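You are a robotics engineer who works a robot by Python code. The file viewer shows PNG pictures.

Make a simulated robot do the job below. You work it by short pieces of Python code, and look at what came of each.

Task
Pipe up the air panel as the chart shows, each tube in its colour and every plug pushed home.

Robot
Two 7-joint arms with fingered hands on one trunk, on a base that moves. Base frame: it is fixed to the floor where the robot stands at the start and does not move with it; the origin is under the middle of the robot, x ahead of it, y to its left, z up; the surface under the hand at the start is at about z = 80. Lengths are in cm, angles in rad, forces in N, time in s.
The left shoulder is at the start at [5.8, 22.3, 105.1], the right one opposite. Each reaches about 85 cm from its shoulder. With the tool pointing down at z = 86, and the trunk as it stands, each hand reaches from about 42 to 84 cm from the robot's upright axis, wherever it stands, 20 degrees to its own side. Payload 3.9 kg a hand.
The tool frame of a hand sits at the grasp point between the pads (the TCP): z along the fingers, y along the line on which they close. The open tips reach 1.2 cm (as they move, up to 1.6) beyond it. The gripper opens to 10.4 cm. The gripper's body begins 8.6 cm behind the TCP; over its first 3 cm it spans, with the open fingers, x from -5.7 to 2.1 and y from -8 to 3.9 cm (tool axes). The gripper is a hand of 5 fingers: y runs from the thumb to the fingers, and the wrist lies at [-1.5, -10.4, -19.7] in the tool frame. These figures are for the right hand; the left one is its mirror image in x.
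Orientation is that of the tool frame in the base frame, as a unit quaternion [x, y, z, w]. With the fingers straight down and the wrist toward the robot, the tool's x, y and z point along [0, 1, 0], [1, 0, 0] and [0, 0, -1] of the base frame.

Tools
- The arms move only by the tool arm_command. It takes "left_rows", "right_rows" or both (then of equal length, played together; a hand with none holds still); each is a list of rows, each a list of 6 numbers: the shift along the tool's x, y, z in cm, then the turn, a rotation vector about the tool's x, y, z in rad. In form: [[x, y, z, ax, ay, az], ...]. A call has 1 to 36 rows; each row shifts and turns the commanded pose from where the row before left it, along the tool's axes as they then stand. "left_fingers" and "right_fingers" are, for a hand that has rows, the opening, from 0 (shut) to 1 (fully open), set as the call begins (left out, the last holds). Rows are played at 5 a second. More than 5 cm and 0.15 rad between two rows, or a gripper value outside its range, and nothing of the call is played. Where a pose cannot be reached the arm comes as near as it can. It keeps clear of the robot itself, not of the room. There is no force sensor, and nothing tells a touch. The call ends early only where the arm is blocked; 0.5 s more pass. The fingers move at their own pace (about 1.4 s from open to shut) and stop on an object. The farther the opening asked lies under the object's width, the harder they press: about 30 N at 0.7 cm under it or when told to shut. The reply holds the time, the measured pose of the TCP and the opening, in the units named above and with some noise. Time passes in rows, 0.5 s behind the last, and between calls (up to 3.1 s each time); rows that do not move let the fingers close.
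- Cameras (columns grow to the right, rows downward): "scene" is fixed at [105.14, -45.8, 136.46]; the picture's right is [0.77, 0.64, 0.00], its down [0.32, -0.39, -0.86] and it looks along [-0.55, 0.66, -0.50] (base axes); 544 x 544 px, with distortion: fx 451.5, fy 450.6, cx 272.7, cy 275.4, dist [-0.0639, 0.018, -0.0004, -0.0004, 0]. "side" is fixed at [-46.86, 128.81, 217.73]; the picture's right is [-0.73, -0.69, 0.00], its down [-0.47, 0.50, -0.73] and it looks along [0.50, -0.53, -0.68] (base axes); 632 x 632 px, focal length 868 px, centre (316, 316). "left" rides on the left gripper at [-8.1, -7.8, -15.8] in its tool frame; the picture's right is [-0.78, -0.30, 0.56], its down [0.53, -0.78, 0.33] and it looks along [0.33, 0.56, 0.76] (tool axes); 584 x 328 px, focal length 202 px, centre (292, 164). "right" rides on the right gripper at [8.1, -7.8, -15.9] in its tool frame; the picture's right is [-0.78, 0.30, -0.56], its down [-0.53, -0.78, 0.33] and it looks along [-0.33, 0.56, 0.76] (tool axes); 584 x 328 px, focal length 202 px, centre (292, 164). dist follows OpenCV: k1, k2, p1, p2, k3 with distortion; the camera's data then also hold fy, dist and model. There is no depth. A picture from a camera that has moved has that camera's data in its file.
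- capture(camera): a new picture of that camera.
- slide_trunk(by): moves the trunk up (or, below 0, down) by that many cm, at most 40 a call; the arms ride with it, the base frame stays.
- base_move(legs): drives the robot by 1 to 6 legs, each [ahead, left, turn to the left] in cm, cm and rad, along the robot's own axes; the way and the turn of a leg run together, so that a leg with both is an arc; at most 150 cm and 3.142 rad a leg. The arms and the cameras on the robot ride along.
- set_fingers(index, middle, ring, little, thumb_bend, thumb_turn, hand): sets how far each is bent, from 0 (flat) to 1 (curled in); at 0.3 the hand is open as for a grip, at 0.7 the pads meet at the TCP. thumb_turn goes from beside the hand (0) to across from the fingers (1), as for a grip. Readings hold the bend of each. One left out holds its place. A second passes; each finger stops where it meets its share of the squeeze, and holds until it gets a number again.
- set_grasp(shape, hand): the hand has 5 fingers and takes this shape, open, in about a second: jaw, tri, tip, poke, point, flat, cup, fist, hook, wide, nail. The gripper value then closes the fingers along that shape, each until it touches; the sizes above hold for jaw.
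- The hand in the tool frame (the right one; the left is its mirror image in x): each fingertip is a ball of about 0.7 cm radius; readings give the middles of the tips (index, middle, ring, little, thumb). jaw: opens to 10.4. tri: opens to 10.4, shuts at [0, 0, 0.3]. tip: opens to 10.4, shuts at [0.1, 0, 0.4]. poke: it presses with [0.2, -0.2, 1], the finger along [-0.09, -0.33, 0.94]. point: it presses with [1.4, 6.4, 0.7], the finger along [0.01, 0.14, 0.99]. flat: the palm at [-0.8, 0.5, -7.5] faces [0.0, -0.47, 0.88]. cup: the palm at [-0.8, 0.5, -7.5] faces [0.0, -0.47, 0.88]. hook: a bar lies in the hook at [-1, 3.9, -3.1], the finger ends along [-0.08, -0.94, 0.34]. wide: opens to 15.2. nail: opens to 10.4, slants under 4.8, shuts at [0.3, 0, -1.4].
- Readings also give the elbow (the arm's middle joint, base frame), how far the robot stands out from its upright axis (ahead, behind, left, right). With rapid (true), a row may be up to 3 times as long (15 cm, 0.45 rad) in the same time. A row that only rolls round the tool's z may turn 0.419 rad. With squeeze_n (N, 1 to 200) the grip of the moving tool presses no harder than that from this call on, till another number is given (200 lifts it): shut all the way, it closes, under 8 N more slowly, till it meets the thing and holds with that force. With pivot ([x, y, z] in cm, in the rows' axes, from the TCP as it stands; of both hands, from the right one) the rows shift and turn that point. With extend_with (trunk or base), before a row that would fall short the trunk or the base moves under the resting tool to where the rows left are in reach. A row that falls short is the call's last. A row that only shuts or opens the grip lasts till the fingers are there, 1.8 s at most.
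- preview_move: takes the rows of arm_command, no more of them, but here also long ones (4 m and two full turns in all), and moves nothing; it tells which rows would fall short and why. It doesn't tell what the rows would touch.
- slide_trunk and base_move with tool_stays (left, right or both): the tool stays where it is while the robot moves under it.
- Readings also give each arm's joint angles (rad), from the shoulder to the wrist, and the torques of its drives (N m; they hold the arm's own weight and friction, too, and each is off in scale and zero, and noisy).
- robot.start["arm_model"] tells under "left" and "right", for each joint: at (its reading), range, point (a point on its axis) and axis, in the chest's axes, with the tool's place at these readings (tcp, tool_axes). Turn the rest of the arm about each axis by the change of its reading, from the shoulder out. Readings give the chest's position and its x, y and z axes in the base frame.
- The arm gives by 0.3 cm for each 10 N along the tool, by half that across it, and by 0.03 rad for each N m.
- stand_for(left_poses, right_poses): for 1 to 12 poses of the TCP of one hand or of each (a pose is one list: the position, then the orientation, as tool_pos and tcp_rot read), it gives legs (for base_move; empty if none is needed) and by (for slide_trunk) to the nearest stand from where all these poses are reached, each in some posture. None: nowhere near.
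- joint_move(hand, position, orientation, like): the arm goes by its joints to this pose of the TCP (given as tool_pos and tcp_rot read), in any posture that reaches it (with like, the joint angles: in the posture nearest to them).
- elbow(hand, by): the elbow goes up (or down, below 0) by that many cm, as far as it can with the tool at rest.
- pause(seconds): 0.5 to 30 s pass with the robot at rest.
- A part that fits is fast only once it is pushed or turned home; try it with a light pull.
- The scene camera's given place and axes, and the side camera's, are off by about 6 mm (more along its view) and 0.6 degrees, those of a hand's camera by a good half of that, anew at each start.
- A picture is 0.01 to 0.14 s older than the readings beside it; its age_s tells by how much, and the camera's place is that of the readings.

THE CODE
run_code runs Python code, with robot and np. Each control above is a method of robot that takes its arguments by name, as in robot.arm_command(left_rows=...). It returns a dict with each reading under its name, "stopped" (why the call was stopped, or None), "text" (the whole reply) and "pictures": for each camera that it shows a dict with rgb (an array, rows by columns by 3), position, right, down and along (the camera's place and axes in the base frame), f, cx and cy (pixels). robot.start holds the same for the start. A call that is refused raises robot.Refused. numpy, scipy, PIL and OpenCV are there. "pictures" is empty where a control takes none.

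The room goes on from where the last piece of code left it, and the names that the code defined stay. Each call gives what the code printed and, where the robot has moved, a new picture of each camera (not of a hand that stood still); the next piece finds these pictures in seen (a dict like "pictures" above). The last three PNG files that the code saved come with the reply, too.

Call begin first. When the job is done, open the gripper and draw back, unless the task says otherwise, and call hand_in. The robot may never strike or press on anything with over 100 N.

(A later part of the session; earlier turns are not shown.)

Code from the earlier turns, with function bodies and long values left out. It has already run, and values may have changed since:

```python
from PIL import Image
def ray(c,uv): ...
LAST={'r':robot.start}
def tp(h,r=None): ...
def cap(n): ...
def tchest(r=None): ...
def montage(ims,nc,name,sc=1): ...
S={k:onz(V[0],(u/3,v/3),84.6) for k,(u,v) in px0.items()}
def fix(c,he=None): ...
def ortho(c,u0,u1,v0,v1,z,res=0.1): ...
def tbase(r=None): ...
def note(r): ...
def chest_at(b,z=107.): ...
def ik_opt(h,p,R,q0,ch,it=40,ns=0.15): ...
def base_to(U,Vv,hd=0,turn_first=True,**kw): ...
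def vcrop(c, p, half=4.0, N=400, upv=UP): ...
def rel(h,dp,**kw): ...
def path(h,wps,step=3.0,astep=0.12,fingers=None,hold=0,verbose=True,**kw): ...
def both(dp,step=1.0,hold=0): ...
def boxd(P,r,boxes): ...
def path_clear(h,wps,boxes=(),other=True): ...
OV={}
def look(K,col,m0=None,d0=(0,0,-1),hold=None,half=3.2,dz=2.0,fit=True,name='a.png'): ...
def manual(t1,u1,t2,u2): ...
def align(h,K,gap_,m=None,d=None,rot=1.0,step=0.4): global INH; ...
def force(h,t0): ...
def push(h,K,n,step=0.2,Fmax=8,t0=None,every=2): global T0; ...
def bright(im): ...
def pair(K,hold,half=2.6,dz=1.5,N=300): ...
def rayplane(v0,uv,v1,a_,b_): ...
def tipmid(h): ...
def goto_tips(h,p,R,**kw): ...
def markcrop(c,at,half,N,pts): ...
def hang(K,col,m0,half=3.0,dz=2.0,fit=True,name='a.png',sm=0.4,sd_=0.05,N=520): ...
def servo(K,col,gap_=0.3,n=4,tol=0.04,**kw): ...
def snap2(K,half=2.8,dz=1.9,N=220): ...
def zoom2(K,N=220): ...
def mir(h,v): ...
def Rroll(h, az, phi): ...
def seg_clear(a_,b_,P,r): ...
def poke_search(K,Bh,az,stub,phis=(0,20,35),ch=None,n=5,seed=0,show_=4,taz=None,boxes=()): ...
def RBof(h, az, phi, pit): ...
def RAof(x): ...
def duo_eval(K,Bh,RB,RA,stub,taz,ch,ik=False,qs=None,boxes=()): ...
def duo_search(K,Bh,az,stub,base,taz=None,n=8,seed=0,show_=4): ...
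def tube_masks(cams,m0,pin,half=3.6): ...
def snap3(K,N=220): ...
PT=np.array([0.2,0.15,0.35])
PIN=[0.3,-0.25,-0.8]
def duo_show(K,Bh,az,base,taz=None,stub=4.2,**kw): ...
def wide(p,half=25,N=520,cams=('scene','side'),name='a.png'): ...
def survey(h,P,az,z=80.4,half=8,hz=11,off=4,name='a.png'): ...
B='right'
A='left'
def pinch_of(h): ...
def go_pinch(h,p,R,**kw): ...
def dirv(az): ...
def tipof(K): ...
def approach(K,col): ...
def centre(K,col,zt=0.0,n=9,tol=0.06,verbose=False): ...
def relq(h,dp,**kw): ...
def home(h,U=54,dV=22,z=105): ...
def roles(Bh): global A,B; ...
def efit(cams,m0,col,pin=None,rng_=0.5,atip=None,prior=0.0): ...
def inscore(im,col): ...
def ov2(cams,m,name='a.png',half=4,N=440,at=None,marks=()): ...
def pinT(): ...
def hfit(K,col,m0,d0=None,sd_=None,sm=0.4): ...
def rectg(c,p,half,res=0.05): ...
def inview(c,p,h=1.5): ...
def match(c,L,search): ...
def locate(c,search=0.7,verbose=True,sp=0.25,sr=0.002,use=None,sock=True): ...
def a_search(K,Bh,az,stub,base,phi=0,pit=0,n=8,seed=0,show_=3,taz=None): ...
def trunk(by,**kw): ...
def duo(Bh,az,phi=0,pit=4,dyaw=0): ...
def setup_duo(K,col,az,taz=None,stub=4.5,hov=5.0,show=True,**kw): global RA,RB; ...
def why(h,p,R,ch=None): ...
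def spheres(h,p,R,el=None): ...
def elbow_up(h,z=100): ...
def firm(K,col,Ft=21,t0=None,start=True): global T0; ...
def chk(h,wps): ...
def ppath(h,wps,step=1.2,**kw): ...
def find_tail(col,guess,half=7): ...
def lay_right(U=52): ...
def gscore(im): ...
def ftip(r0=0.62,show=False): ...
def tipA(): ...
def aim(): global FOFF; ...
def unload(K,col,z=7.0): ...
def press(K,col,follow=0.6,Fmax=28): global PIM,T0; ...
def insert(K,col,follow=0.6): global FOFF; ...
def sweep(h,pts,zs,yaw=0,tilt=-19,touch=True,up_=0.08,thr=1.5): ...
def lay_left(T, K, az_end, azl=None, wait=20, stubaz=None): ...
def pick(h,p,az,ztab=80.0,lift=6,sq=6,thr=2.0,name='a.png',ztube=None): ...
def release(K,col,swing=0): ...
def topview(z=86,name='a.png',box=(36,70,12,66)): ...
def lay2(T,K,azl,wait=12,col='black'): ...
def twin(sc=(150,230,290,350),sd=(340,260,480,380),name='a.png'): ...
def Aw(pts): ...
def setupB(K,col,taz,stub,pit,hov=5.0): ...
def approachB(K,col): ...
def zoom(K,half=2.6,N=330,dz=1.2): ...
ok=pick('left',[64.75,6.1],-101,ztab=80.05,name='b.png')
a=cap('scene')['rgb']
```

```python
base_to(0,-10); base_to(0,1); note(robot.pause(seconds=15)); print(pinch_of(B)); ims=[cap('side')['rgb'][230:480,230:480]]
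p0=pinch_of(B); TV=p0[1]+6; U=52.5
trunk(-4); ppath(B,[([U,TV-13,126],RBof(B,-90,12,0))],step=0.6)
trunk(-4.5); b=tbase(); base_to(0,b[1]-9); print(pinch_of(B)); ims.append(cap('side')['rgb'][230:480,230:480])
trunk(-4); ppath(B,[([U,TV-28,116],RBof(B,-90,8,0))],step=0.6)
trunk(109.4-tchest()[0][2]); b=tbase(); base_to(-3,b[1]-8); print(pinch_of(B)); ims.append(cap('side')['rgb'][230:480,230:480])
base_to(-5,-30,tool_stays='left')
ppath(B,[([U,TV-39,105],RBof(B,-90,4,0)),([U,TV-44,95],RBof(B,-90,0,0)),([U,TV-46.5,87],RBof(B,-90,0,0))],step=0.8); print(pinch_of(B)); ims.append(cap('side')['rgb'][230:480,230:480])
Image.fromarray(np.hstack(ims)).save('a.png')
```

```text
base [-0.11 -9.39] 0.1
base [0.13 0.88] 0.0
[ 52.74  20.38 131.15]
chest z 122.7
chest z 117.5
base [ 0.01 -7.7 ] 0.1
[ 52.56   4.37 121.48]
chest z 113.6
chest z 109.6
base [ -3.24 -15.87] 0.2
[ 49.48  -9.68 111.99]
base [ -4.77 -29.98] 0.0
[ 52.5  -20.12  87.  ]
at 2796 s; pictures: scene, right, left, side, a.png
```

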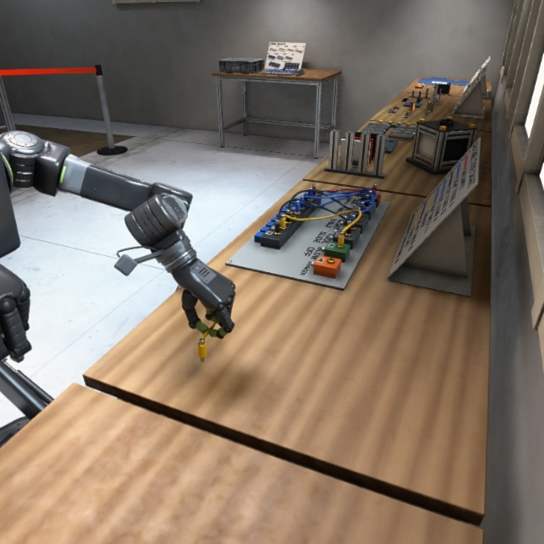

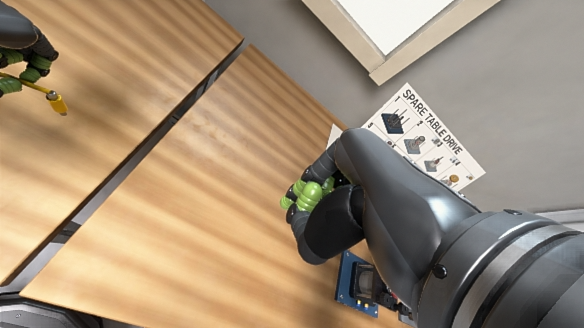

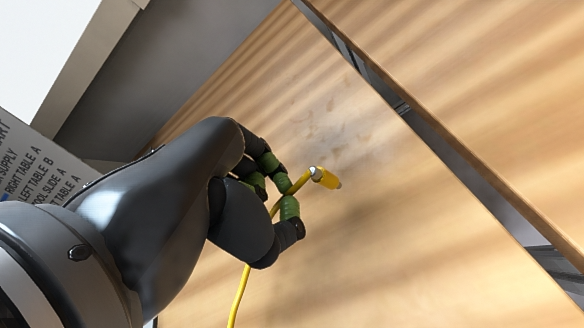

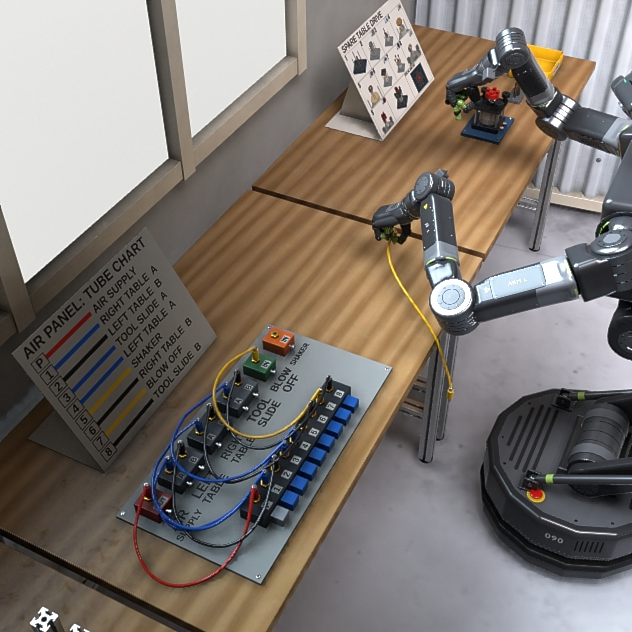

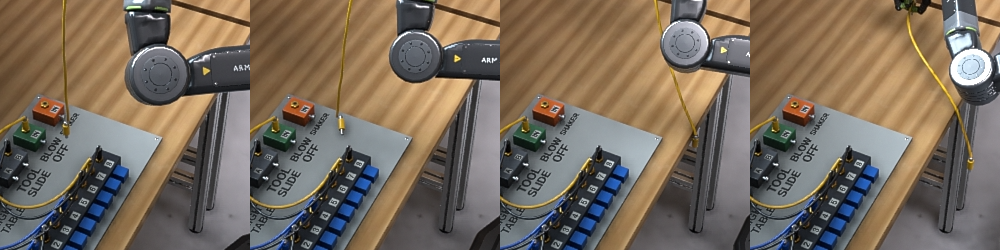

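```python
cd=fix(cap('side'))
def onz(c,uv,z): d=ray(c,uv); return c['position']+d*(z-c['position'][2])/d[2]
print('fixture',onz(cd,(490,130),80.5),onz(cd,(463,135),80.5),onz(cd,(492,95),95),'chart',onz(cd,(382,140),80),'tube at edge',onz(cd,(436,340),80.3))
for b in [(0,-36,0),(0,-40,0),(2,-40,0)]:
    ch=chest_at(b,109.4); out=[]
    for P,az in (((67,-25,100),-60),((67,-25,100),-75),((70,-27,82),-60),((70,-27,82),-75),((73,-27,82),-75)):
        R=RBof(B,az,0,0); p=np.array(P,float)-R@mir(B,PIN); q=np.array(LAST['r']['left_joint angles'])
        q,mg,el=ik_opt(B,p,R,q,ch,it=40); out.append((P,az,round(float(mg),2)))
    print(b,out)
print({k:v for k,v in LAST['r'].items() if 'stand' in k or 'out' in k})
```

```text
fixture [ 50.24 -91.59  80.5 ] [ 56.52 -85.26  80.5 ] [ 49.73 -85.99  95.  ] chart [ 77.34 -72.61  80.  ] tube at edge [31.83  0.08 80.3 ]
(0, -36, 0) [((67, -25, 100), -60, 0.55), ((67, -25, 100), -75, 0.66), ((70, -27, 82), -60, 0.52), ((70, -27, 82), -75, 0.61), ((73, -27, 82), -75, 0.5)]
(0, -40, 0) [((67, -25, 100), -60, 0.57), ((67, -25, 100), -75, 0.67), ((70, -27, 82), -60, 0.63), ((70, -27, 82), -75, 0.71), ((73, -27, 82), -75, 0.6)]
(2, -40, 0) [((67, -25, 100), -60, 0.55), ((67, -25, 100), -75, 0.65), ((70, -27, 82), -60, 0.68), ((70, -27, 82), -75, 0.77), ((73, -27, 82), -75, 0.68)]
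{"left joints allow a turn about the tool's z of": [2.443, -2.269], 'stands out': [62.6, 41.0, 43.7, 47.0]}
at 2800 s; pictures: none, as the robot has not moved
```

```python
rel(A,[-2,2,5],verbose=False)
ppath(B,[([55,-21,98],RBof(B,-80,0,0))],step=0.7); base_to(0,-38,tool_stays='left')
ppath(B,[([62,-23,101],RBof(B,-70,0,-5)),([69,-25,101],RBof(B,-62,0,-8))],step=0.6); print(pinch_of(B))
```

```text
base [  0.15 -38.18] 0.1
[ 69. -25. 101.]
at 2814 s; pictures: scene, right, left, side
```

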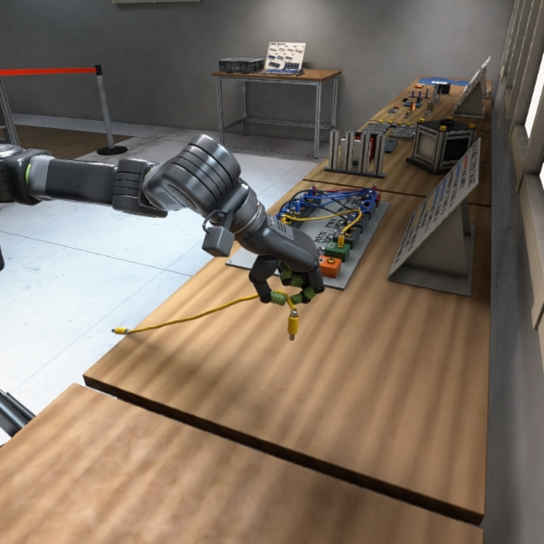

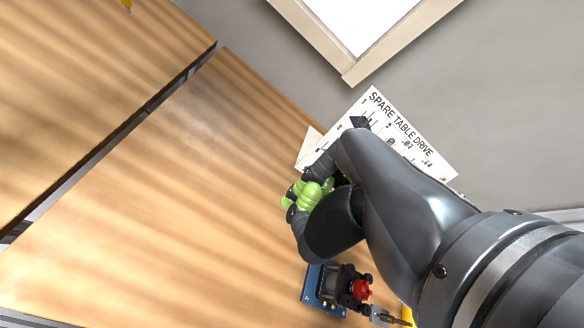

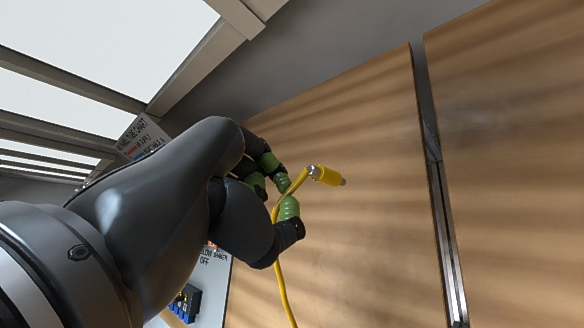

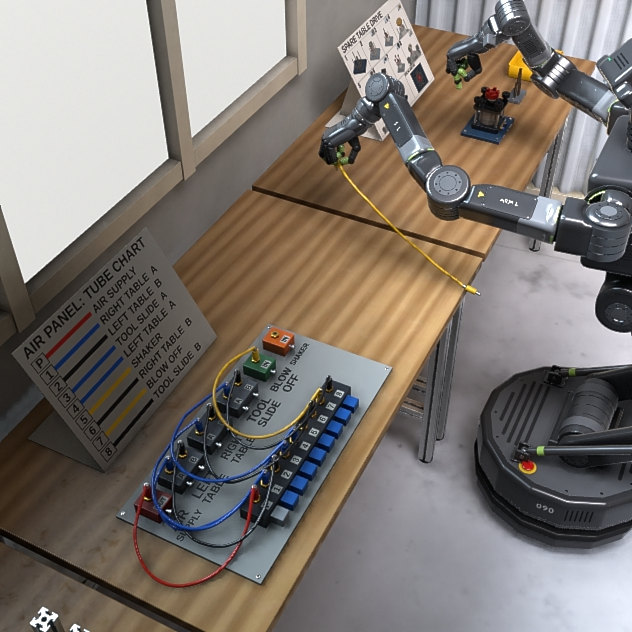

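```python
wps=[([75,-25,101],RBof(B,-65,0,-8))]
if chk(B,wps): ppath(B,wps,step=0.5); note(robot.pause(seconds=3)); print(pinch_of(B))
```

```text
to [ 75.05 -24.52 100.25] joint margin/world/other/boxes [-0.07 19.19 20.18  9.  ] q [ 1.86 -0.21 -1.42  0.04  0.96 -1.31  0.66]
at 2814 s; pictures: none, as the robot has not moved
```

```python
for cz in (109.4,103):
  ch=chest_at((0,-38,0),cz)
  for P in ((73,-25,99),(75,-25,96),(77,-25,92),(79,-25,86),(80,-25,82)):
    out=[]
    for az,phi in ((-65,0),(-65,12),(-65,22),(-85,0),(-85,15)):
        R=RBof(B,az,phi,-5); p=np.array(P,float)-R@mir(B,PIN); q=np.array(LAST['r']['left_joint angles'])
        q,mg,el=ik_opt(B,p,R,q,ch,it=40); out.append((az,phi,round(float(mg),2)))
    print(cz,P,out)
```

```text
109.4 (73, -25, 99) [(-65, 0, 0.45), (-65, 12, 0.59), (-65, 22, 0.63), (-85, 0, 0.59), (-85, 15, 0.76)]
109.4 (75, -25, 96) [(-65, 0, 0.09), (-65, 12, 0.52), (-65, 22, 0.59), (-85, 0, 0.5), (-85, 15, 0.71)]
109.4 (77, -25, 92) [(-65, 0, -0.12), (-65, 12, 0.42), (-65, 22, 0.52), (-85, 0, -0.01), (-85, 15, 0.64)]
109.4 (79, -25, 86) [(-65, 0, -0.17), (-65, 12, -0.05), (-65, 22, 0.37), (-85, 0, -0.14), (-85, 15, 0.53)]
109.4 (80, -25, 82) [(-65, 0, -0.26), (-65, 12, -0.13), (-65, 22, -0.05), (-85, 0, -0.22), (-85, 15, 0.25)]
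103 (73, -25, 99) [(-65, 0, 0.5), (-65, 12, 0.57), (-65, 22, 0.57), (-85, 0, 0.63), (-85, 15, 0.77)]
103 (75, -25, 96) [(-65, 0, 0.43), (-65, 12, 0.58), (-65, 22, 0.62), (-85, 0, 0.58), (-85, 15, 0.76)]
103 (77, -25, 92) [(-65, 0, 0.09), (-65, 12, 0.52), (-65, 22, 0.59), (-85, 0, 0.5), (-85, 15, 0.72)]
103 (79, -25, 86) [(-65, 0, -0.1), (-65, 12, 0.44), (-65, 22, 0.53), (-85, 0, 0.09), (-85, 15, 0.65)]
103 (80, -25, 82) [(-65, 0, -0.14), (-65, 12, 0.35), (-65, 22, 0.47), (-85, 0, -0.06), (-85, 15, 0.6)]
at 2814 s; pictures: none, as the robot has not moved
```

```python
wps=[([73.5,-25,100],RBof(B,-72,13,-8)),([77,-25,94],RBof(B,-78,17,-8))]
if chk(B,wps): ppath(B,wps,step=0.5,astep=0.04); note(robot.pause(seconds=3)); print(pinch_of(B))
```

```text
to [ 73.78 -24.49  99.33] joint margin/world/other/boxes [ 0.53 19.72 18.08  9.  ] q [ 1.83  0.21 -1.59  0.95  0.85 -1.32  1.06]
  to [ 77.38 -24.52  93.36] joint margin/world/other/boxes [ 0.59 13.66 19.13  9.  ] q [ 1.68  0.19 -1.54  0.85  0.7  -1.1   1.01]
[ 77. -25.  94.]
at 2826 s; pictures: scene, left, side
```

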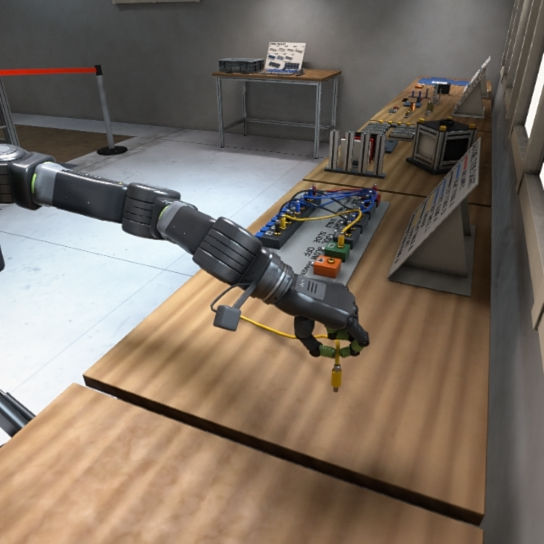

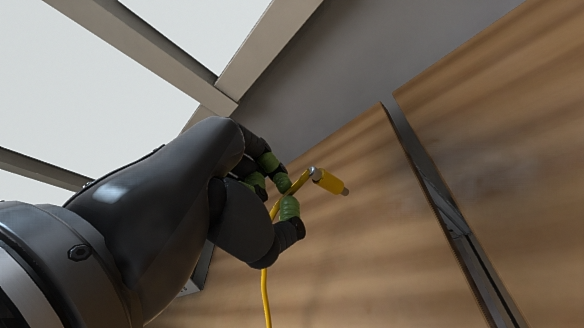

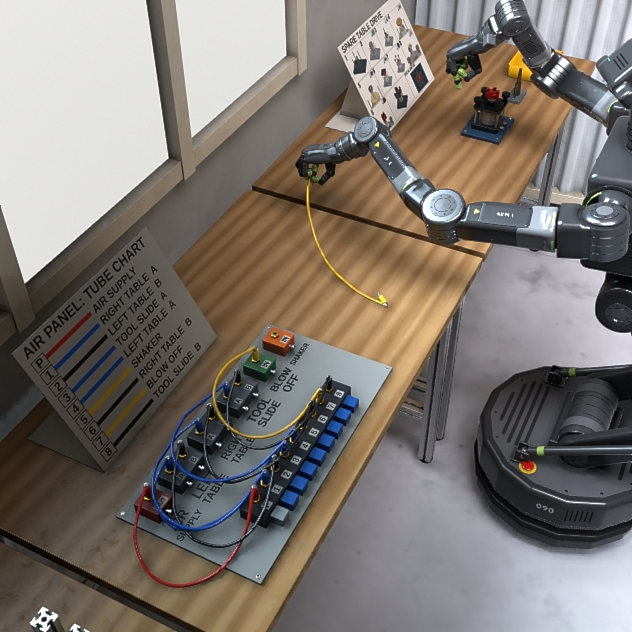

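```python
wps=[([78,-26,87],RBof(B,-75,17,-8)),([78,-26.3,82.6],RBof(B,-72,17,-5))]
if chk(B,wps):
    ppath(B,wps,step=0.5,astep=0.04); note(robot.pause(seconds=1))
    note(robot.arm_command(**{B+'_rows':[[0.]*6]*5,B+'_fingers':0.2})); rel(B,[0,0,5],step=1.0,verbose=False); rel(B,[-6,0,7],step=1.5,verbose=False); home('left',U=54)
```

```text
to [ 78.36 -25.5   86.36] joint margin/world/other/boxes [ 0.48  6.66 21.91  9.  ] q [ 1.57  0.08 -1.54  0.66  0.59 -1.02  1.07]
  to [ 78.34 -25.81  81.94] joint margin/world/other/boxes [ 0.43  2.26 24.72  9.  ] q [ 1.51  0.03 -1.6   0.56  0.59 -0.95  1.2 ]
at 2841 s; pictures: scene, left, side
```

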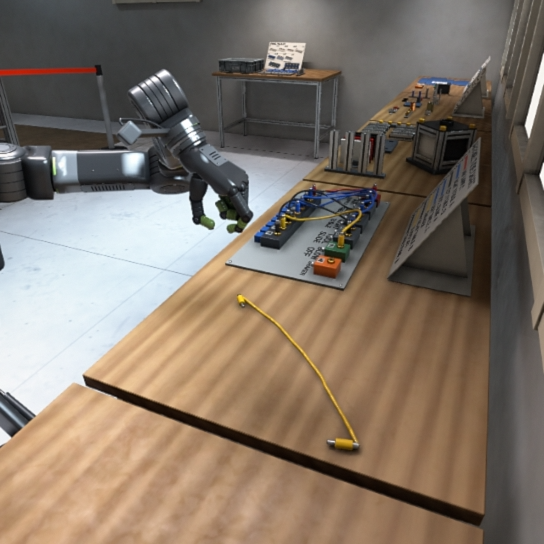

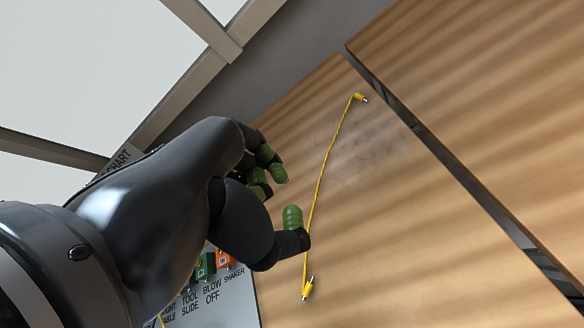

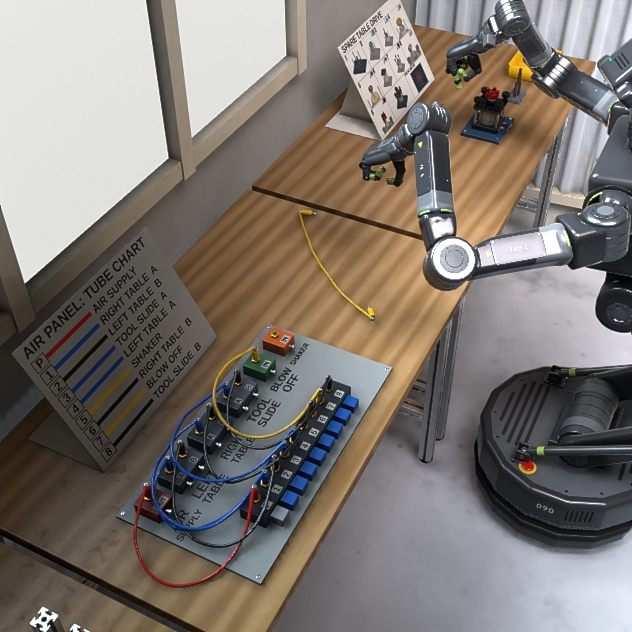

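```python
roles('right'); base_to(-5,15); home('right',U=54)
wps=[([50,-4,98],RBof(B,135,0,0)),([52,-2.5,92],RBof(B,158,0,0))]
if chk(B,wps):
    ppath(B,wps); c=locate(cap(B)); Image.fromarray(bright(ortho(c,41,59,-9,9,80.5,res=0.025))).save('a.png')
```

```text
base [-5.28 14.45] 0.2
  to [50.39 -4.04 97.2 ] joint margin/world/other/boxes [ 0.63 17.85 22.81  9.  ] q [ 1.77  0.88 -1.43  1.65  1.64 -1.12 -0.01]
  to [52.37 -2.38 91.2 ] joint margin/world/other/boxes [ 0.88 11.85 29.64  9.  ] q [ 1.64  0.76 -1.43  1.4   1.87 -1.13 -0.61]
right locate n 16 rms 0.09 true-read at tcp [-0.19  0.07 -0.03]
at 2856 s; pictures: scene, right, left, side, a.png
```

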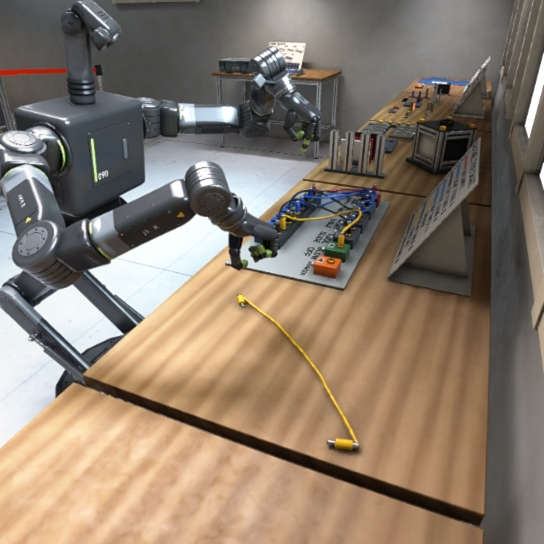

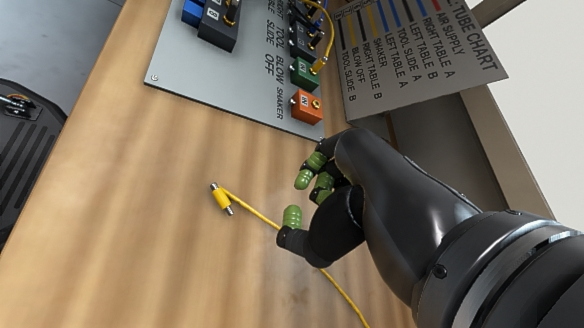

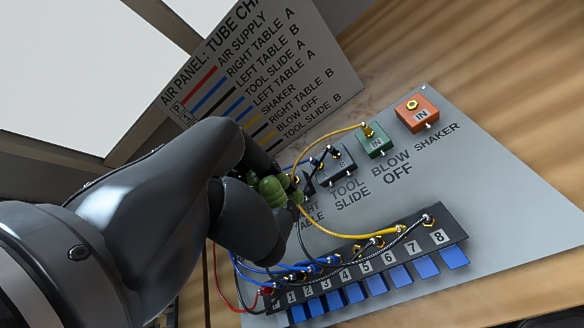

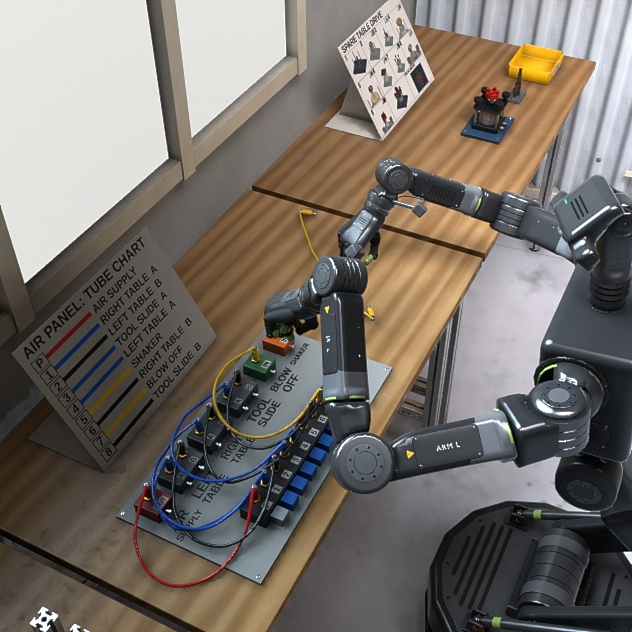

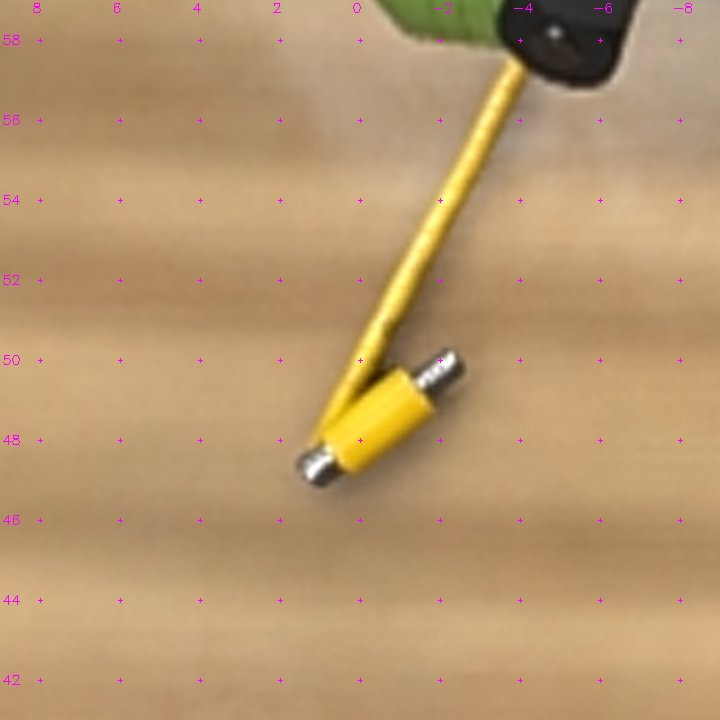

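```python
ok=pick('right',[51.95,-0.66],153.5,ztab=80.05,name='b.png'); print(ok,pinch_of(B))
```

```text
touch True [-0.02 -0.02  0.05]
True [51.87 -0.8  86.11]
at 2866 s; pictures: scene, right, side, b.png
```

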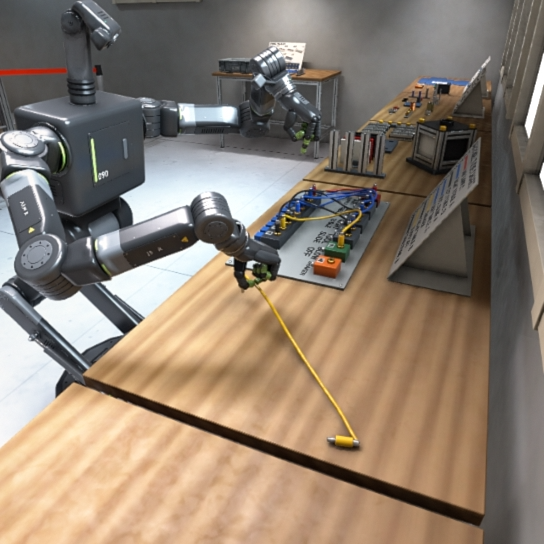

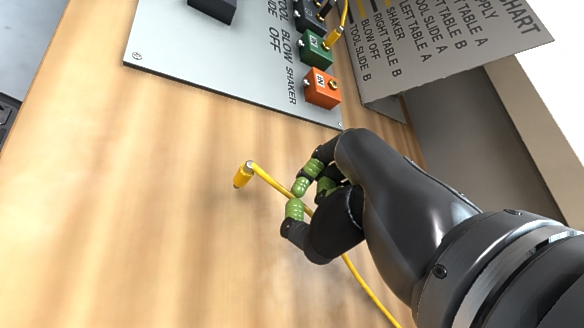

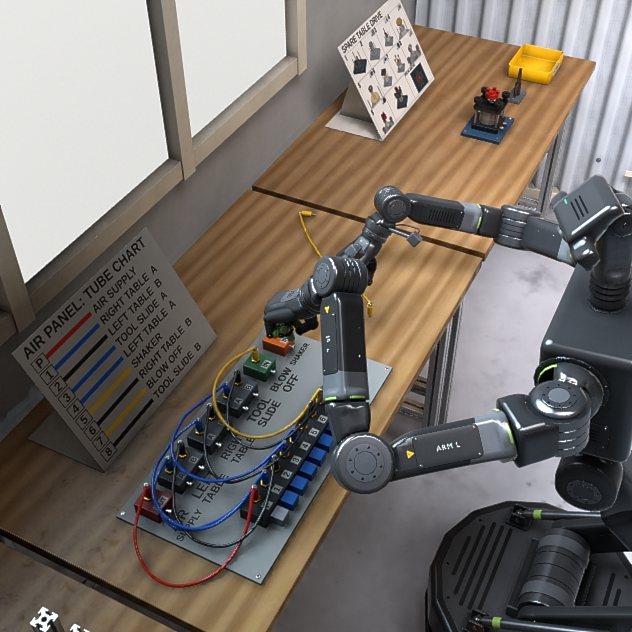

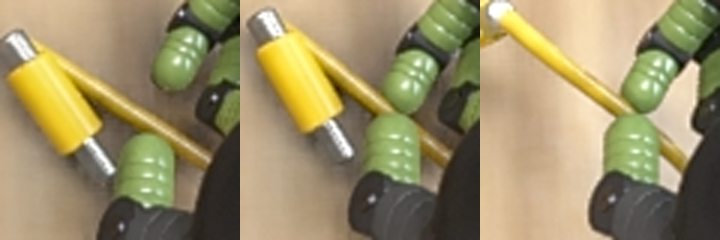

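```python
K='5'; col='yellow'
ppath(B,[([51,3,94],RBof(B,140,0,0)),([50,8,99],RBof(B,125,0,0))],step=0.7)
base_to(-8,24); print(pinch_of(B)); base_to(-16,37,tool_stays='right')
ppath(B,[([50,27,100],RBof(B,118,0,-3))],step=0.6); print(pinch_of(B))
cb=locate(cap(B)); ca=locate(cap(A))
montage([bright(ortho(c,39,53,30,48,88.3,res=0.025)) for c in (cb,ca)],2,'a.png'); print(cb['position'],ca['position'])
```

```text
base [-7.7  24.34] 0.2
[47.39 17.45 98.72]
base [-16.05  36.95] 0.2
[ 50.  27. 100.]
right locate n 29 rms 0.09 true-read at tcp [-0.2   0.14 -0.14]
left locate n 26 rms 0.1 true-read at tcp [0.07 0.02 0.1 ]
[ 38.75  31.19 114.76] [ 30.25  51.03 120.09]
at 2890 s; pictures: scene, right, left, side, a.png
```

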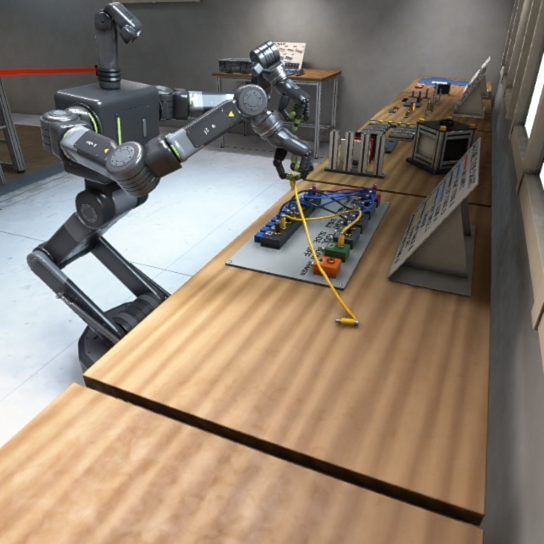

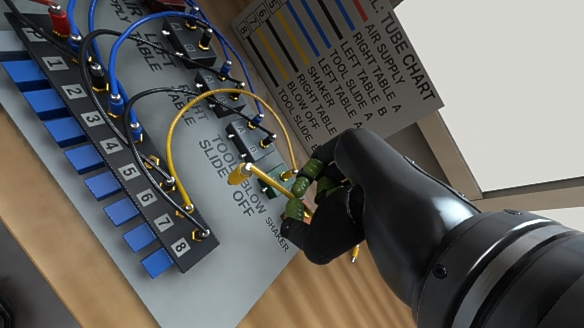

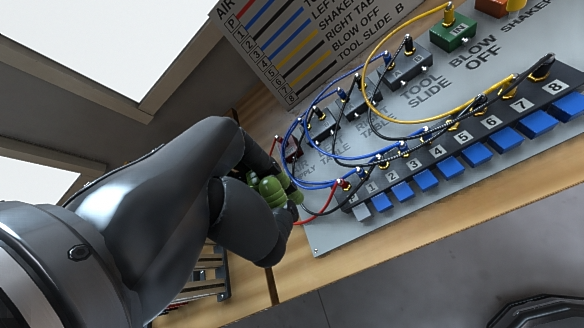

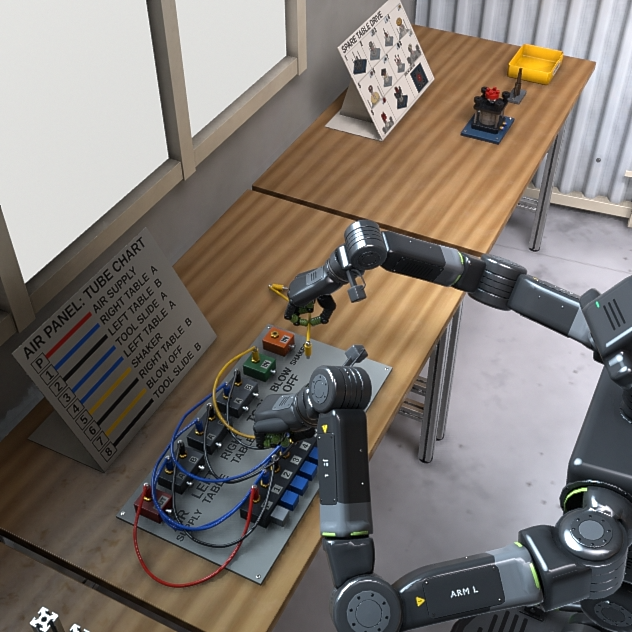

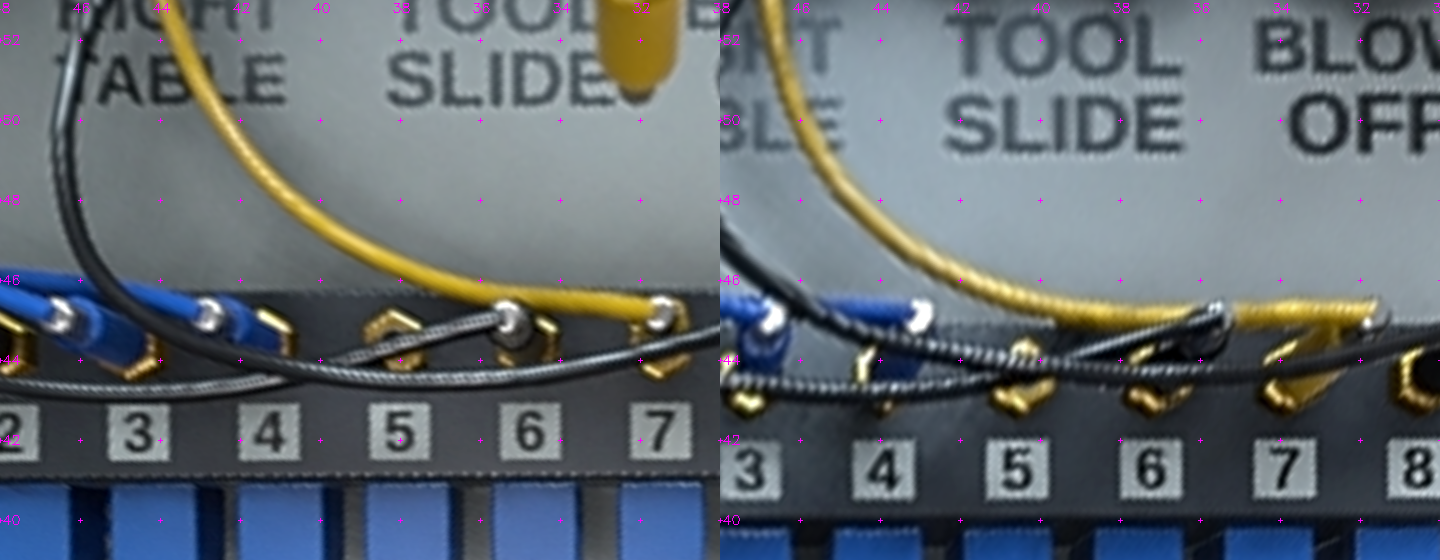

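```python
RB,RA=duo(B,118,pit=-3); offA=RA@mir(A,PT)
push5=[[44,44.5,100],[46.1,39.2,93],[46.1,39.2,87.3],[42.6,39.8,87.3],[42.2,44.0,87.3]]
if path_clear(A,Aw(push5)):
    path(A,Aw(push5[:2]),step=2,verbose=False)
    cA=locate(cap(A)); p,Rt=cA['tool_true']; eA=p-tp(A)[0]; ims=[]
    for q in push5[2:]:
        path(A,Aw([np.array(q)-eA]),step=0.6,verbose=False); cb=locate(cap(B),verbose=False); ca=locate(cap(A),verbose=False)
        ims+= [bright(vcrop(cb,[44.5,40.5,87],8,400)['rgb']),bright(vcrop(ca,[44.5,40.5,87],8,400)['rgb'])]
        print(ca['tool_true'][0]+ca['tool_true'][1]@mir(A,PT))
    montage(ims[0::2]+ims[1::2],3,'a.png')
```

```text
to [ 43.9   44.88 100.17] joint margin/world/other/boxes [ 0.61 11.1  13.38  9.  ] q [ 1.61  0.87 -1.43  1.8   1.14 -0.41  0.54]
  to [46.   39.58 93.17] joint margin/world/other/boxes [ 0.76  5.13 10.71  9.  ] q [ 1.53  0.7  -1.54  1.68  0.72 -0.32  0.89]
  to [46.   39.58 87.47] joint margin/world/other/boxes [ 0.86  1.61 11.68  9.  ] q [ 1.46  0.68 -1.61  1.63  0.37 -0.24  1.18]
  to [42.5  40.18 87.47] joint margin/world/other/boxes [ 0.73  1.47 14.08  9.  ] q [ 1.48  0.75 -1.66  1.78  0.16 -0.3   1.4 ]
  to [42.1  44.38 87.47] joint margin/world/other/boxes [ 0.71  1.57 16.74  9.  ] q [ 1.5   0.86 -1.69  1.8   0.16 -0.22  1.41]
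left locate n 18 rms 0.08 true-read at tcp [-0.04  0.01  0.02]
[46.03 39.33 87.29]
[42.77 39.62 87.26]
[42.08 43.55 87.36]
at 2903 s; pictures: scene, left, side, a.png
```

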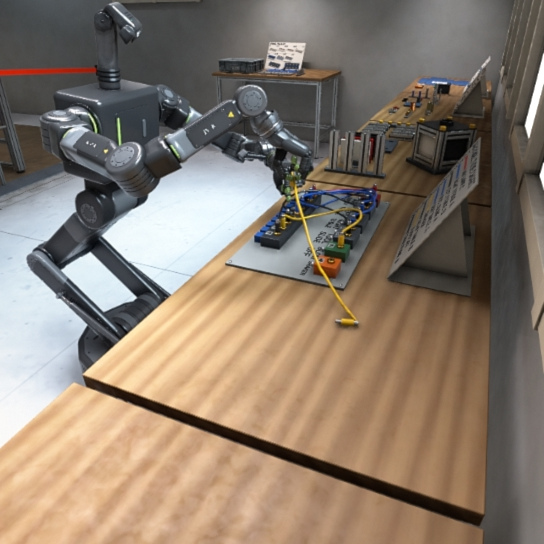

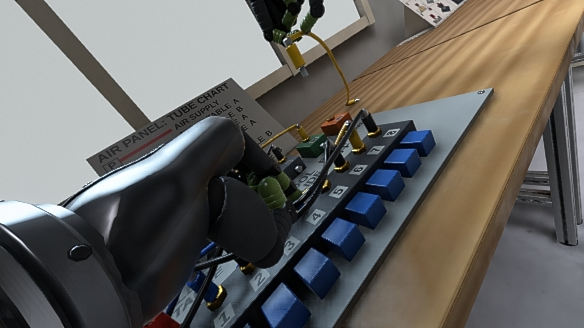

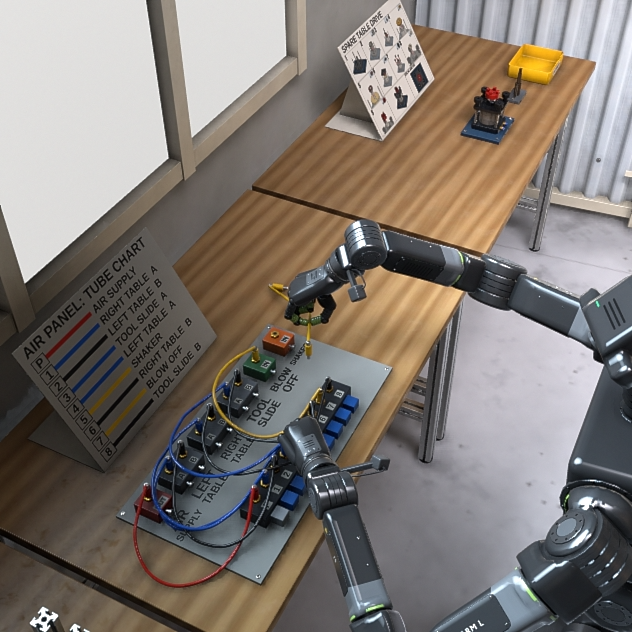

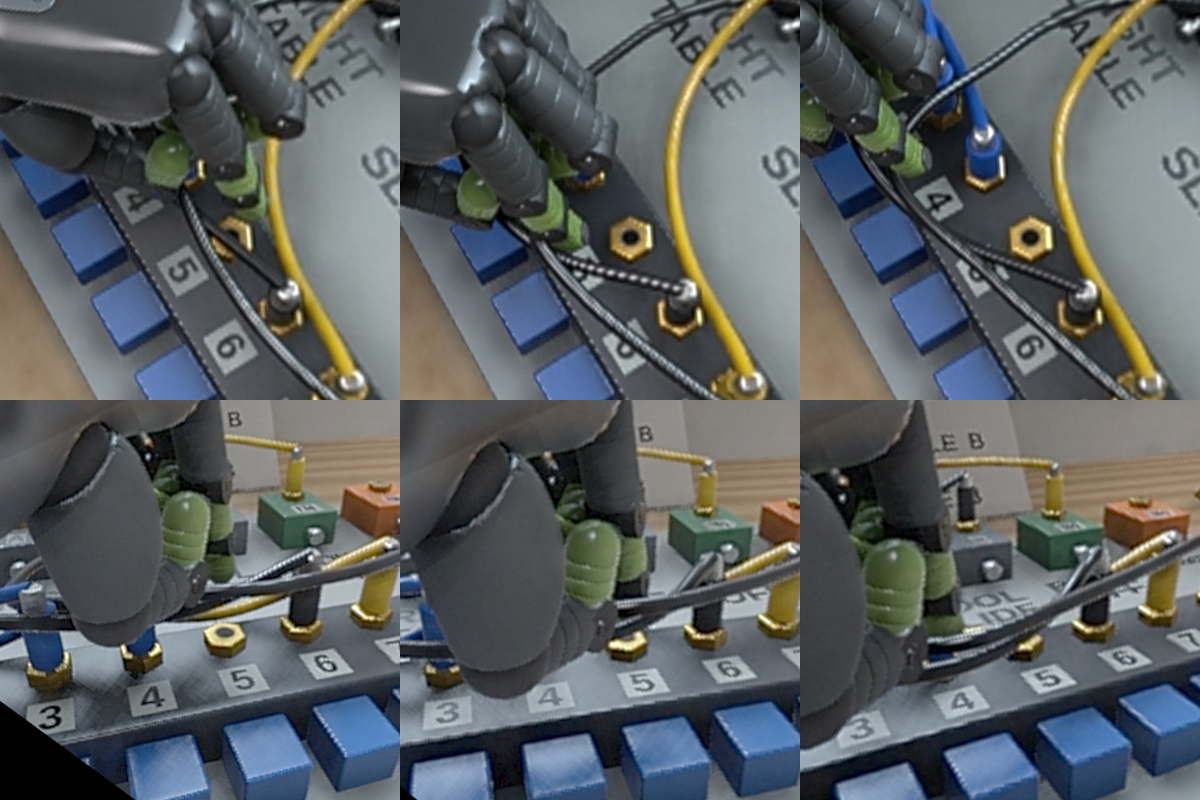

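```python
path(A,Aw([np.array([42.7,44.0,87.7])-eA]),step=0.3,verbose=False)
print(setupB(K,col,113,5.1,-3)); montage([bright(vcrop(c,[44.5,40.5,87],7,450)['rgb']) for c in OV['cams']],2,'b.png')
```

```text
fit-prior [ 0.06 -0.08 -0.04] tip [-0.09 -0.1   4.99] score 0.52 hinge-pinch [-1.84  4.57  0.04] n [12, 10]
True
at 2909 s; pictures: scene, right, left, side, a.png, b.png
```

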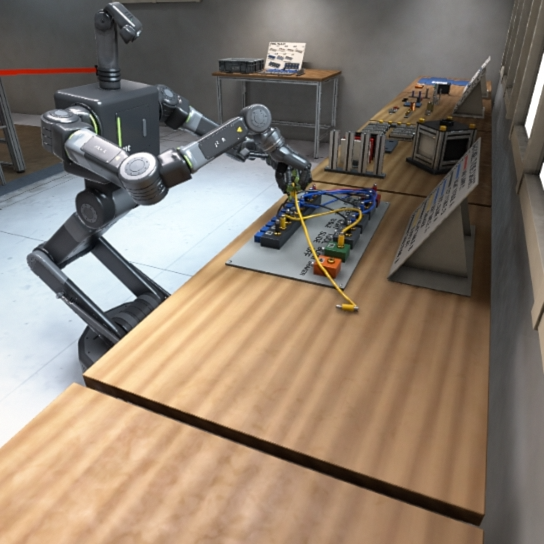

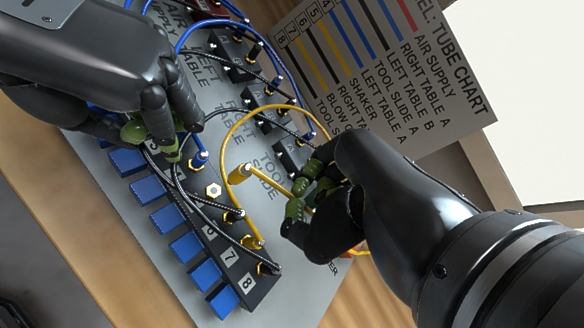

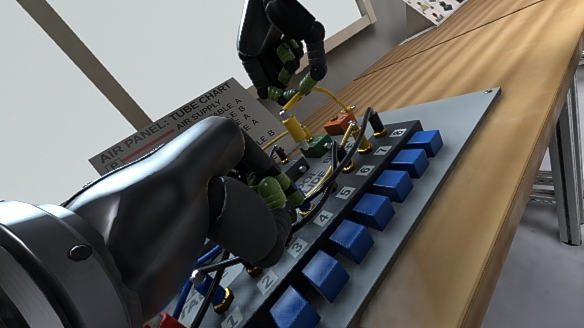

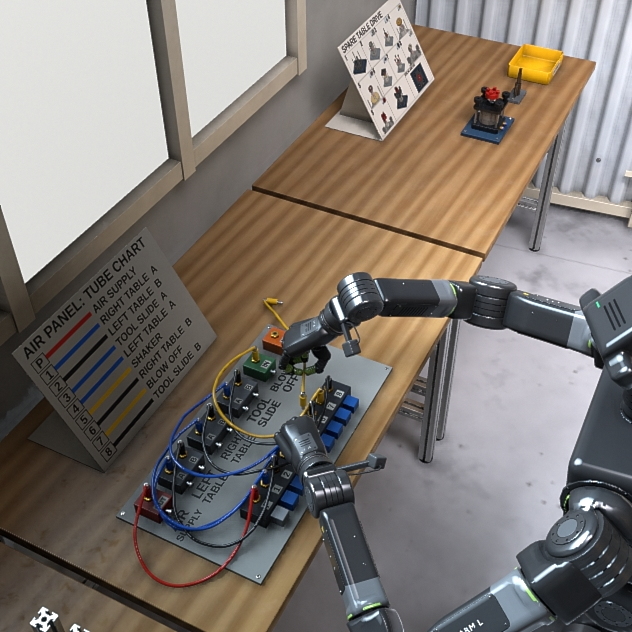

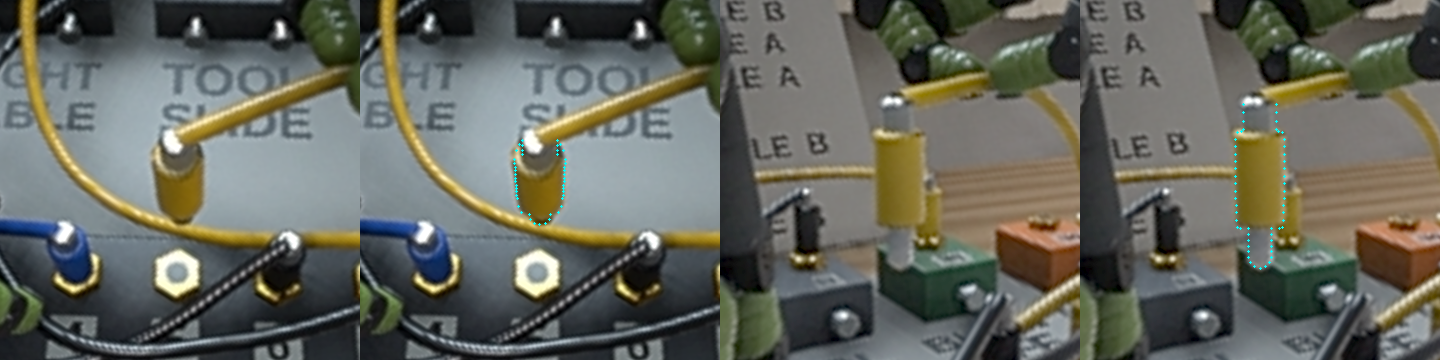

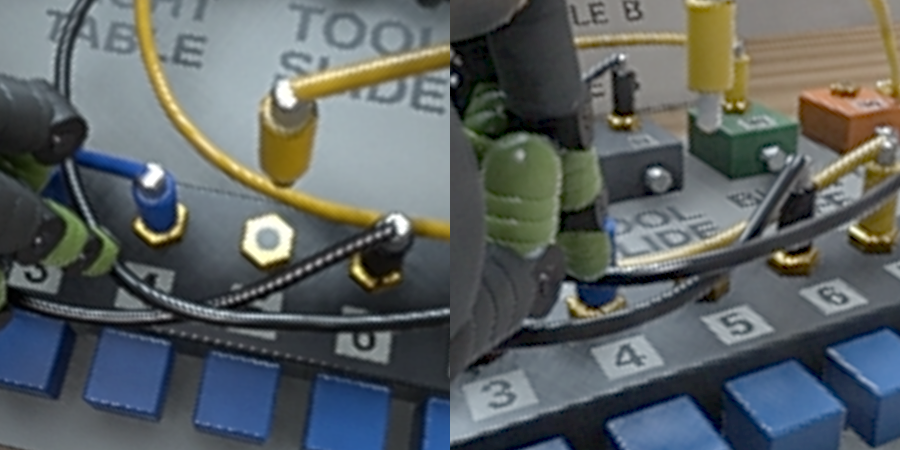

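```python
FOFF=np.zeros(3); ims=[]
def hp(): return OV['m']+[0,0,2]-pinT()
for zt in (2.5,1.4,0.7):
    e=-tipof(K)+[0,0,zt]
    if np.linalg.norm(e)>3: break
    rel(B,e,step=0.6,verbose=False,hold=4); hfit(K,col,OV['m']+e,sm=0.4); print(zt,tipof(K),hp(),round(OV['score'],2),[c['n'] for c in OV['cams']])
ov2(OV['cams'],OV['m'],N=360,marks=[S[K]])
```

```text
2.5 [-0.24  0.14  2.36] [-2.23  4.7  -0.14] 0.56 [14, 10]
1.4 [ 0.06 -0.08  1.52] [-2.06  4.52 -0.02] 0.53 [12, 9]
0.7 [0.   0.1  0.68] [-2.07  4.52 -0.21] 0.57 [10, 8]
at 2915 s; pictures: scene, right, side, a.png
```

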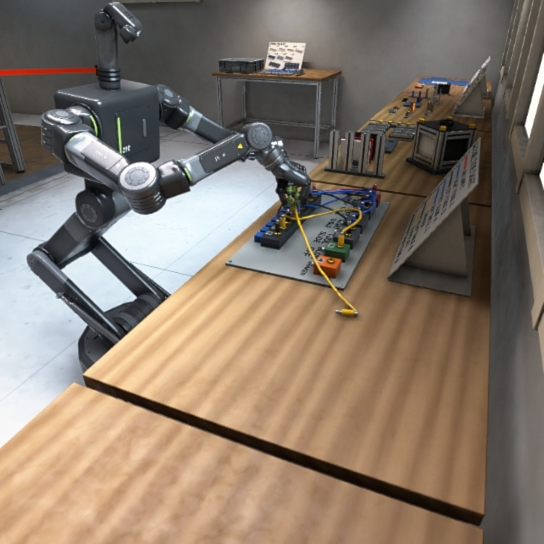

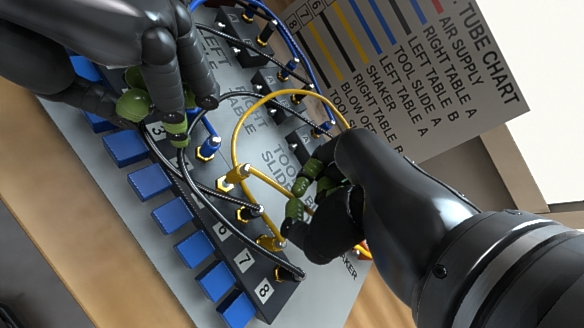

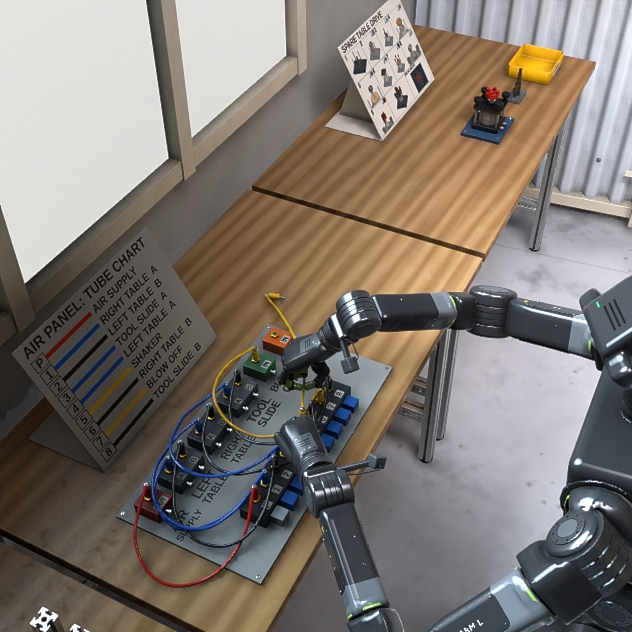

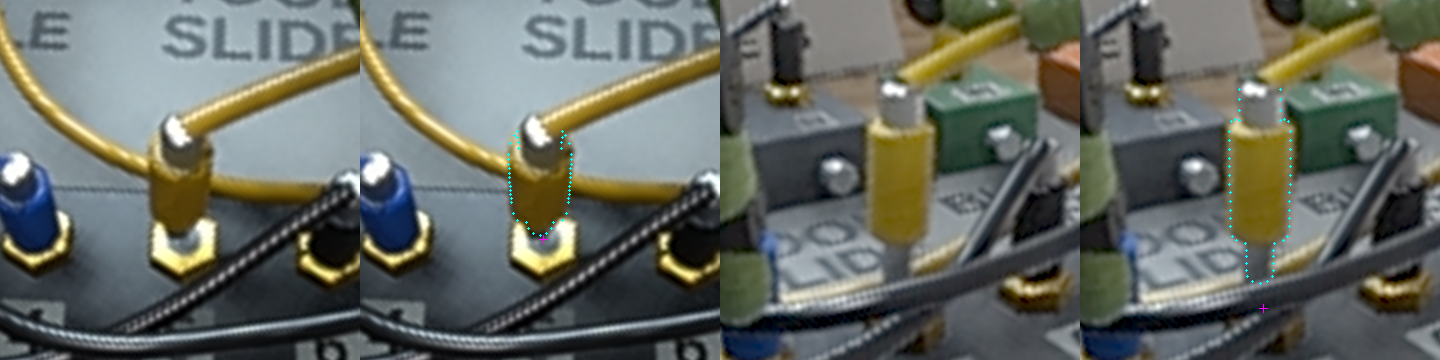

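```python
note(robot.pause(seconds=4)); hfit(K,col,OV['m']); print(tipof(K))
okc=centre(K,col,zt=0.25,verbose=True); print(okc,hp()); ims=[zoom(K,3.2,330,1.8)]
if okc:
    note(robot.pause(seconds=2))
    for dz in (-0.3,-0.25):
        rel(B,[0,0,dz],verbose=False,hold=4); hfit(K,col,OV['m']+[0,0,dz]); print(tipof(K),hp()); ims.append(zoom(K,3.2,330,1.8))
montage([i[0] for i in ims]+[i[1] for i in ims],len(ims),'a.png')
```

```text
[0.   0.06 0.7 ]
[-0.   -0.03 -0.32] -> [ 0.   -0.01  0.31]
centred [ 0.   -0.01  0.31] after 1
True [-1.97  4.66 -0.02]
[-0.02 -0.03  0.01] [-2.14  4.77 -0.11]
[ 0.18  0.01 -0.1 ] [-2.14  4.84  0.09]
at 2925 s; pictures: scene, right, side, a.png
```

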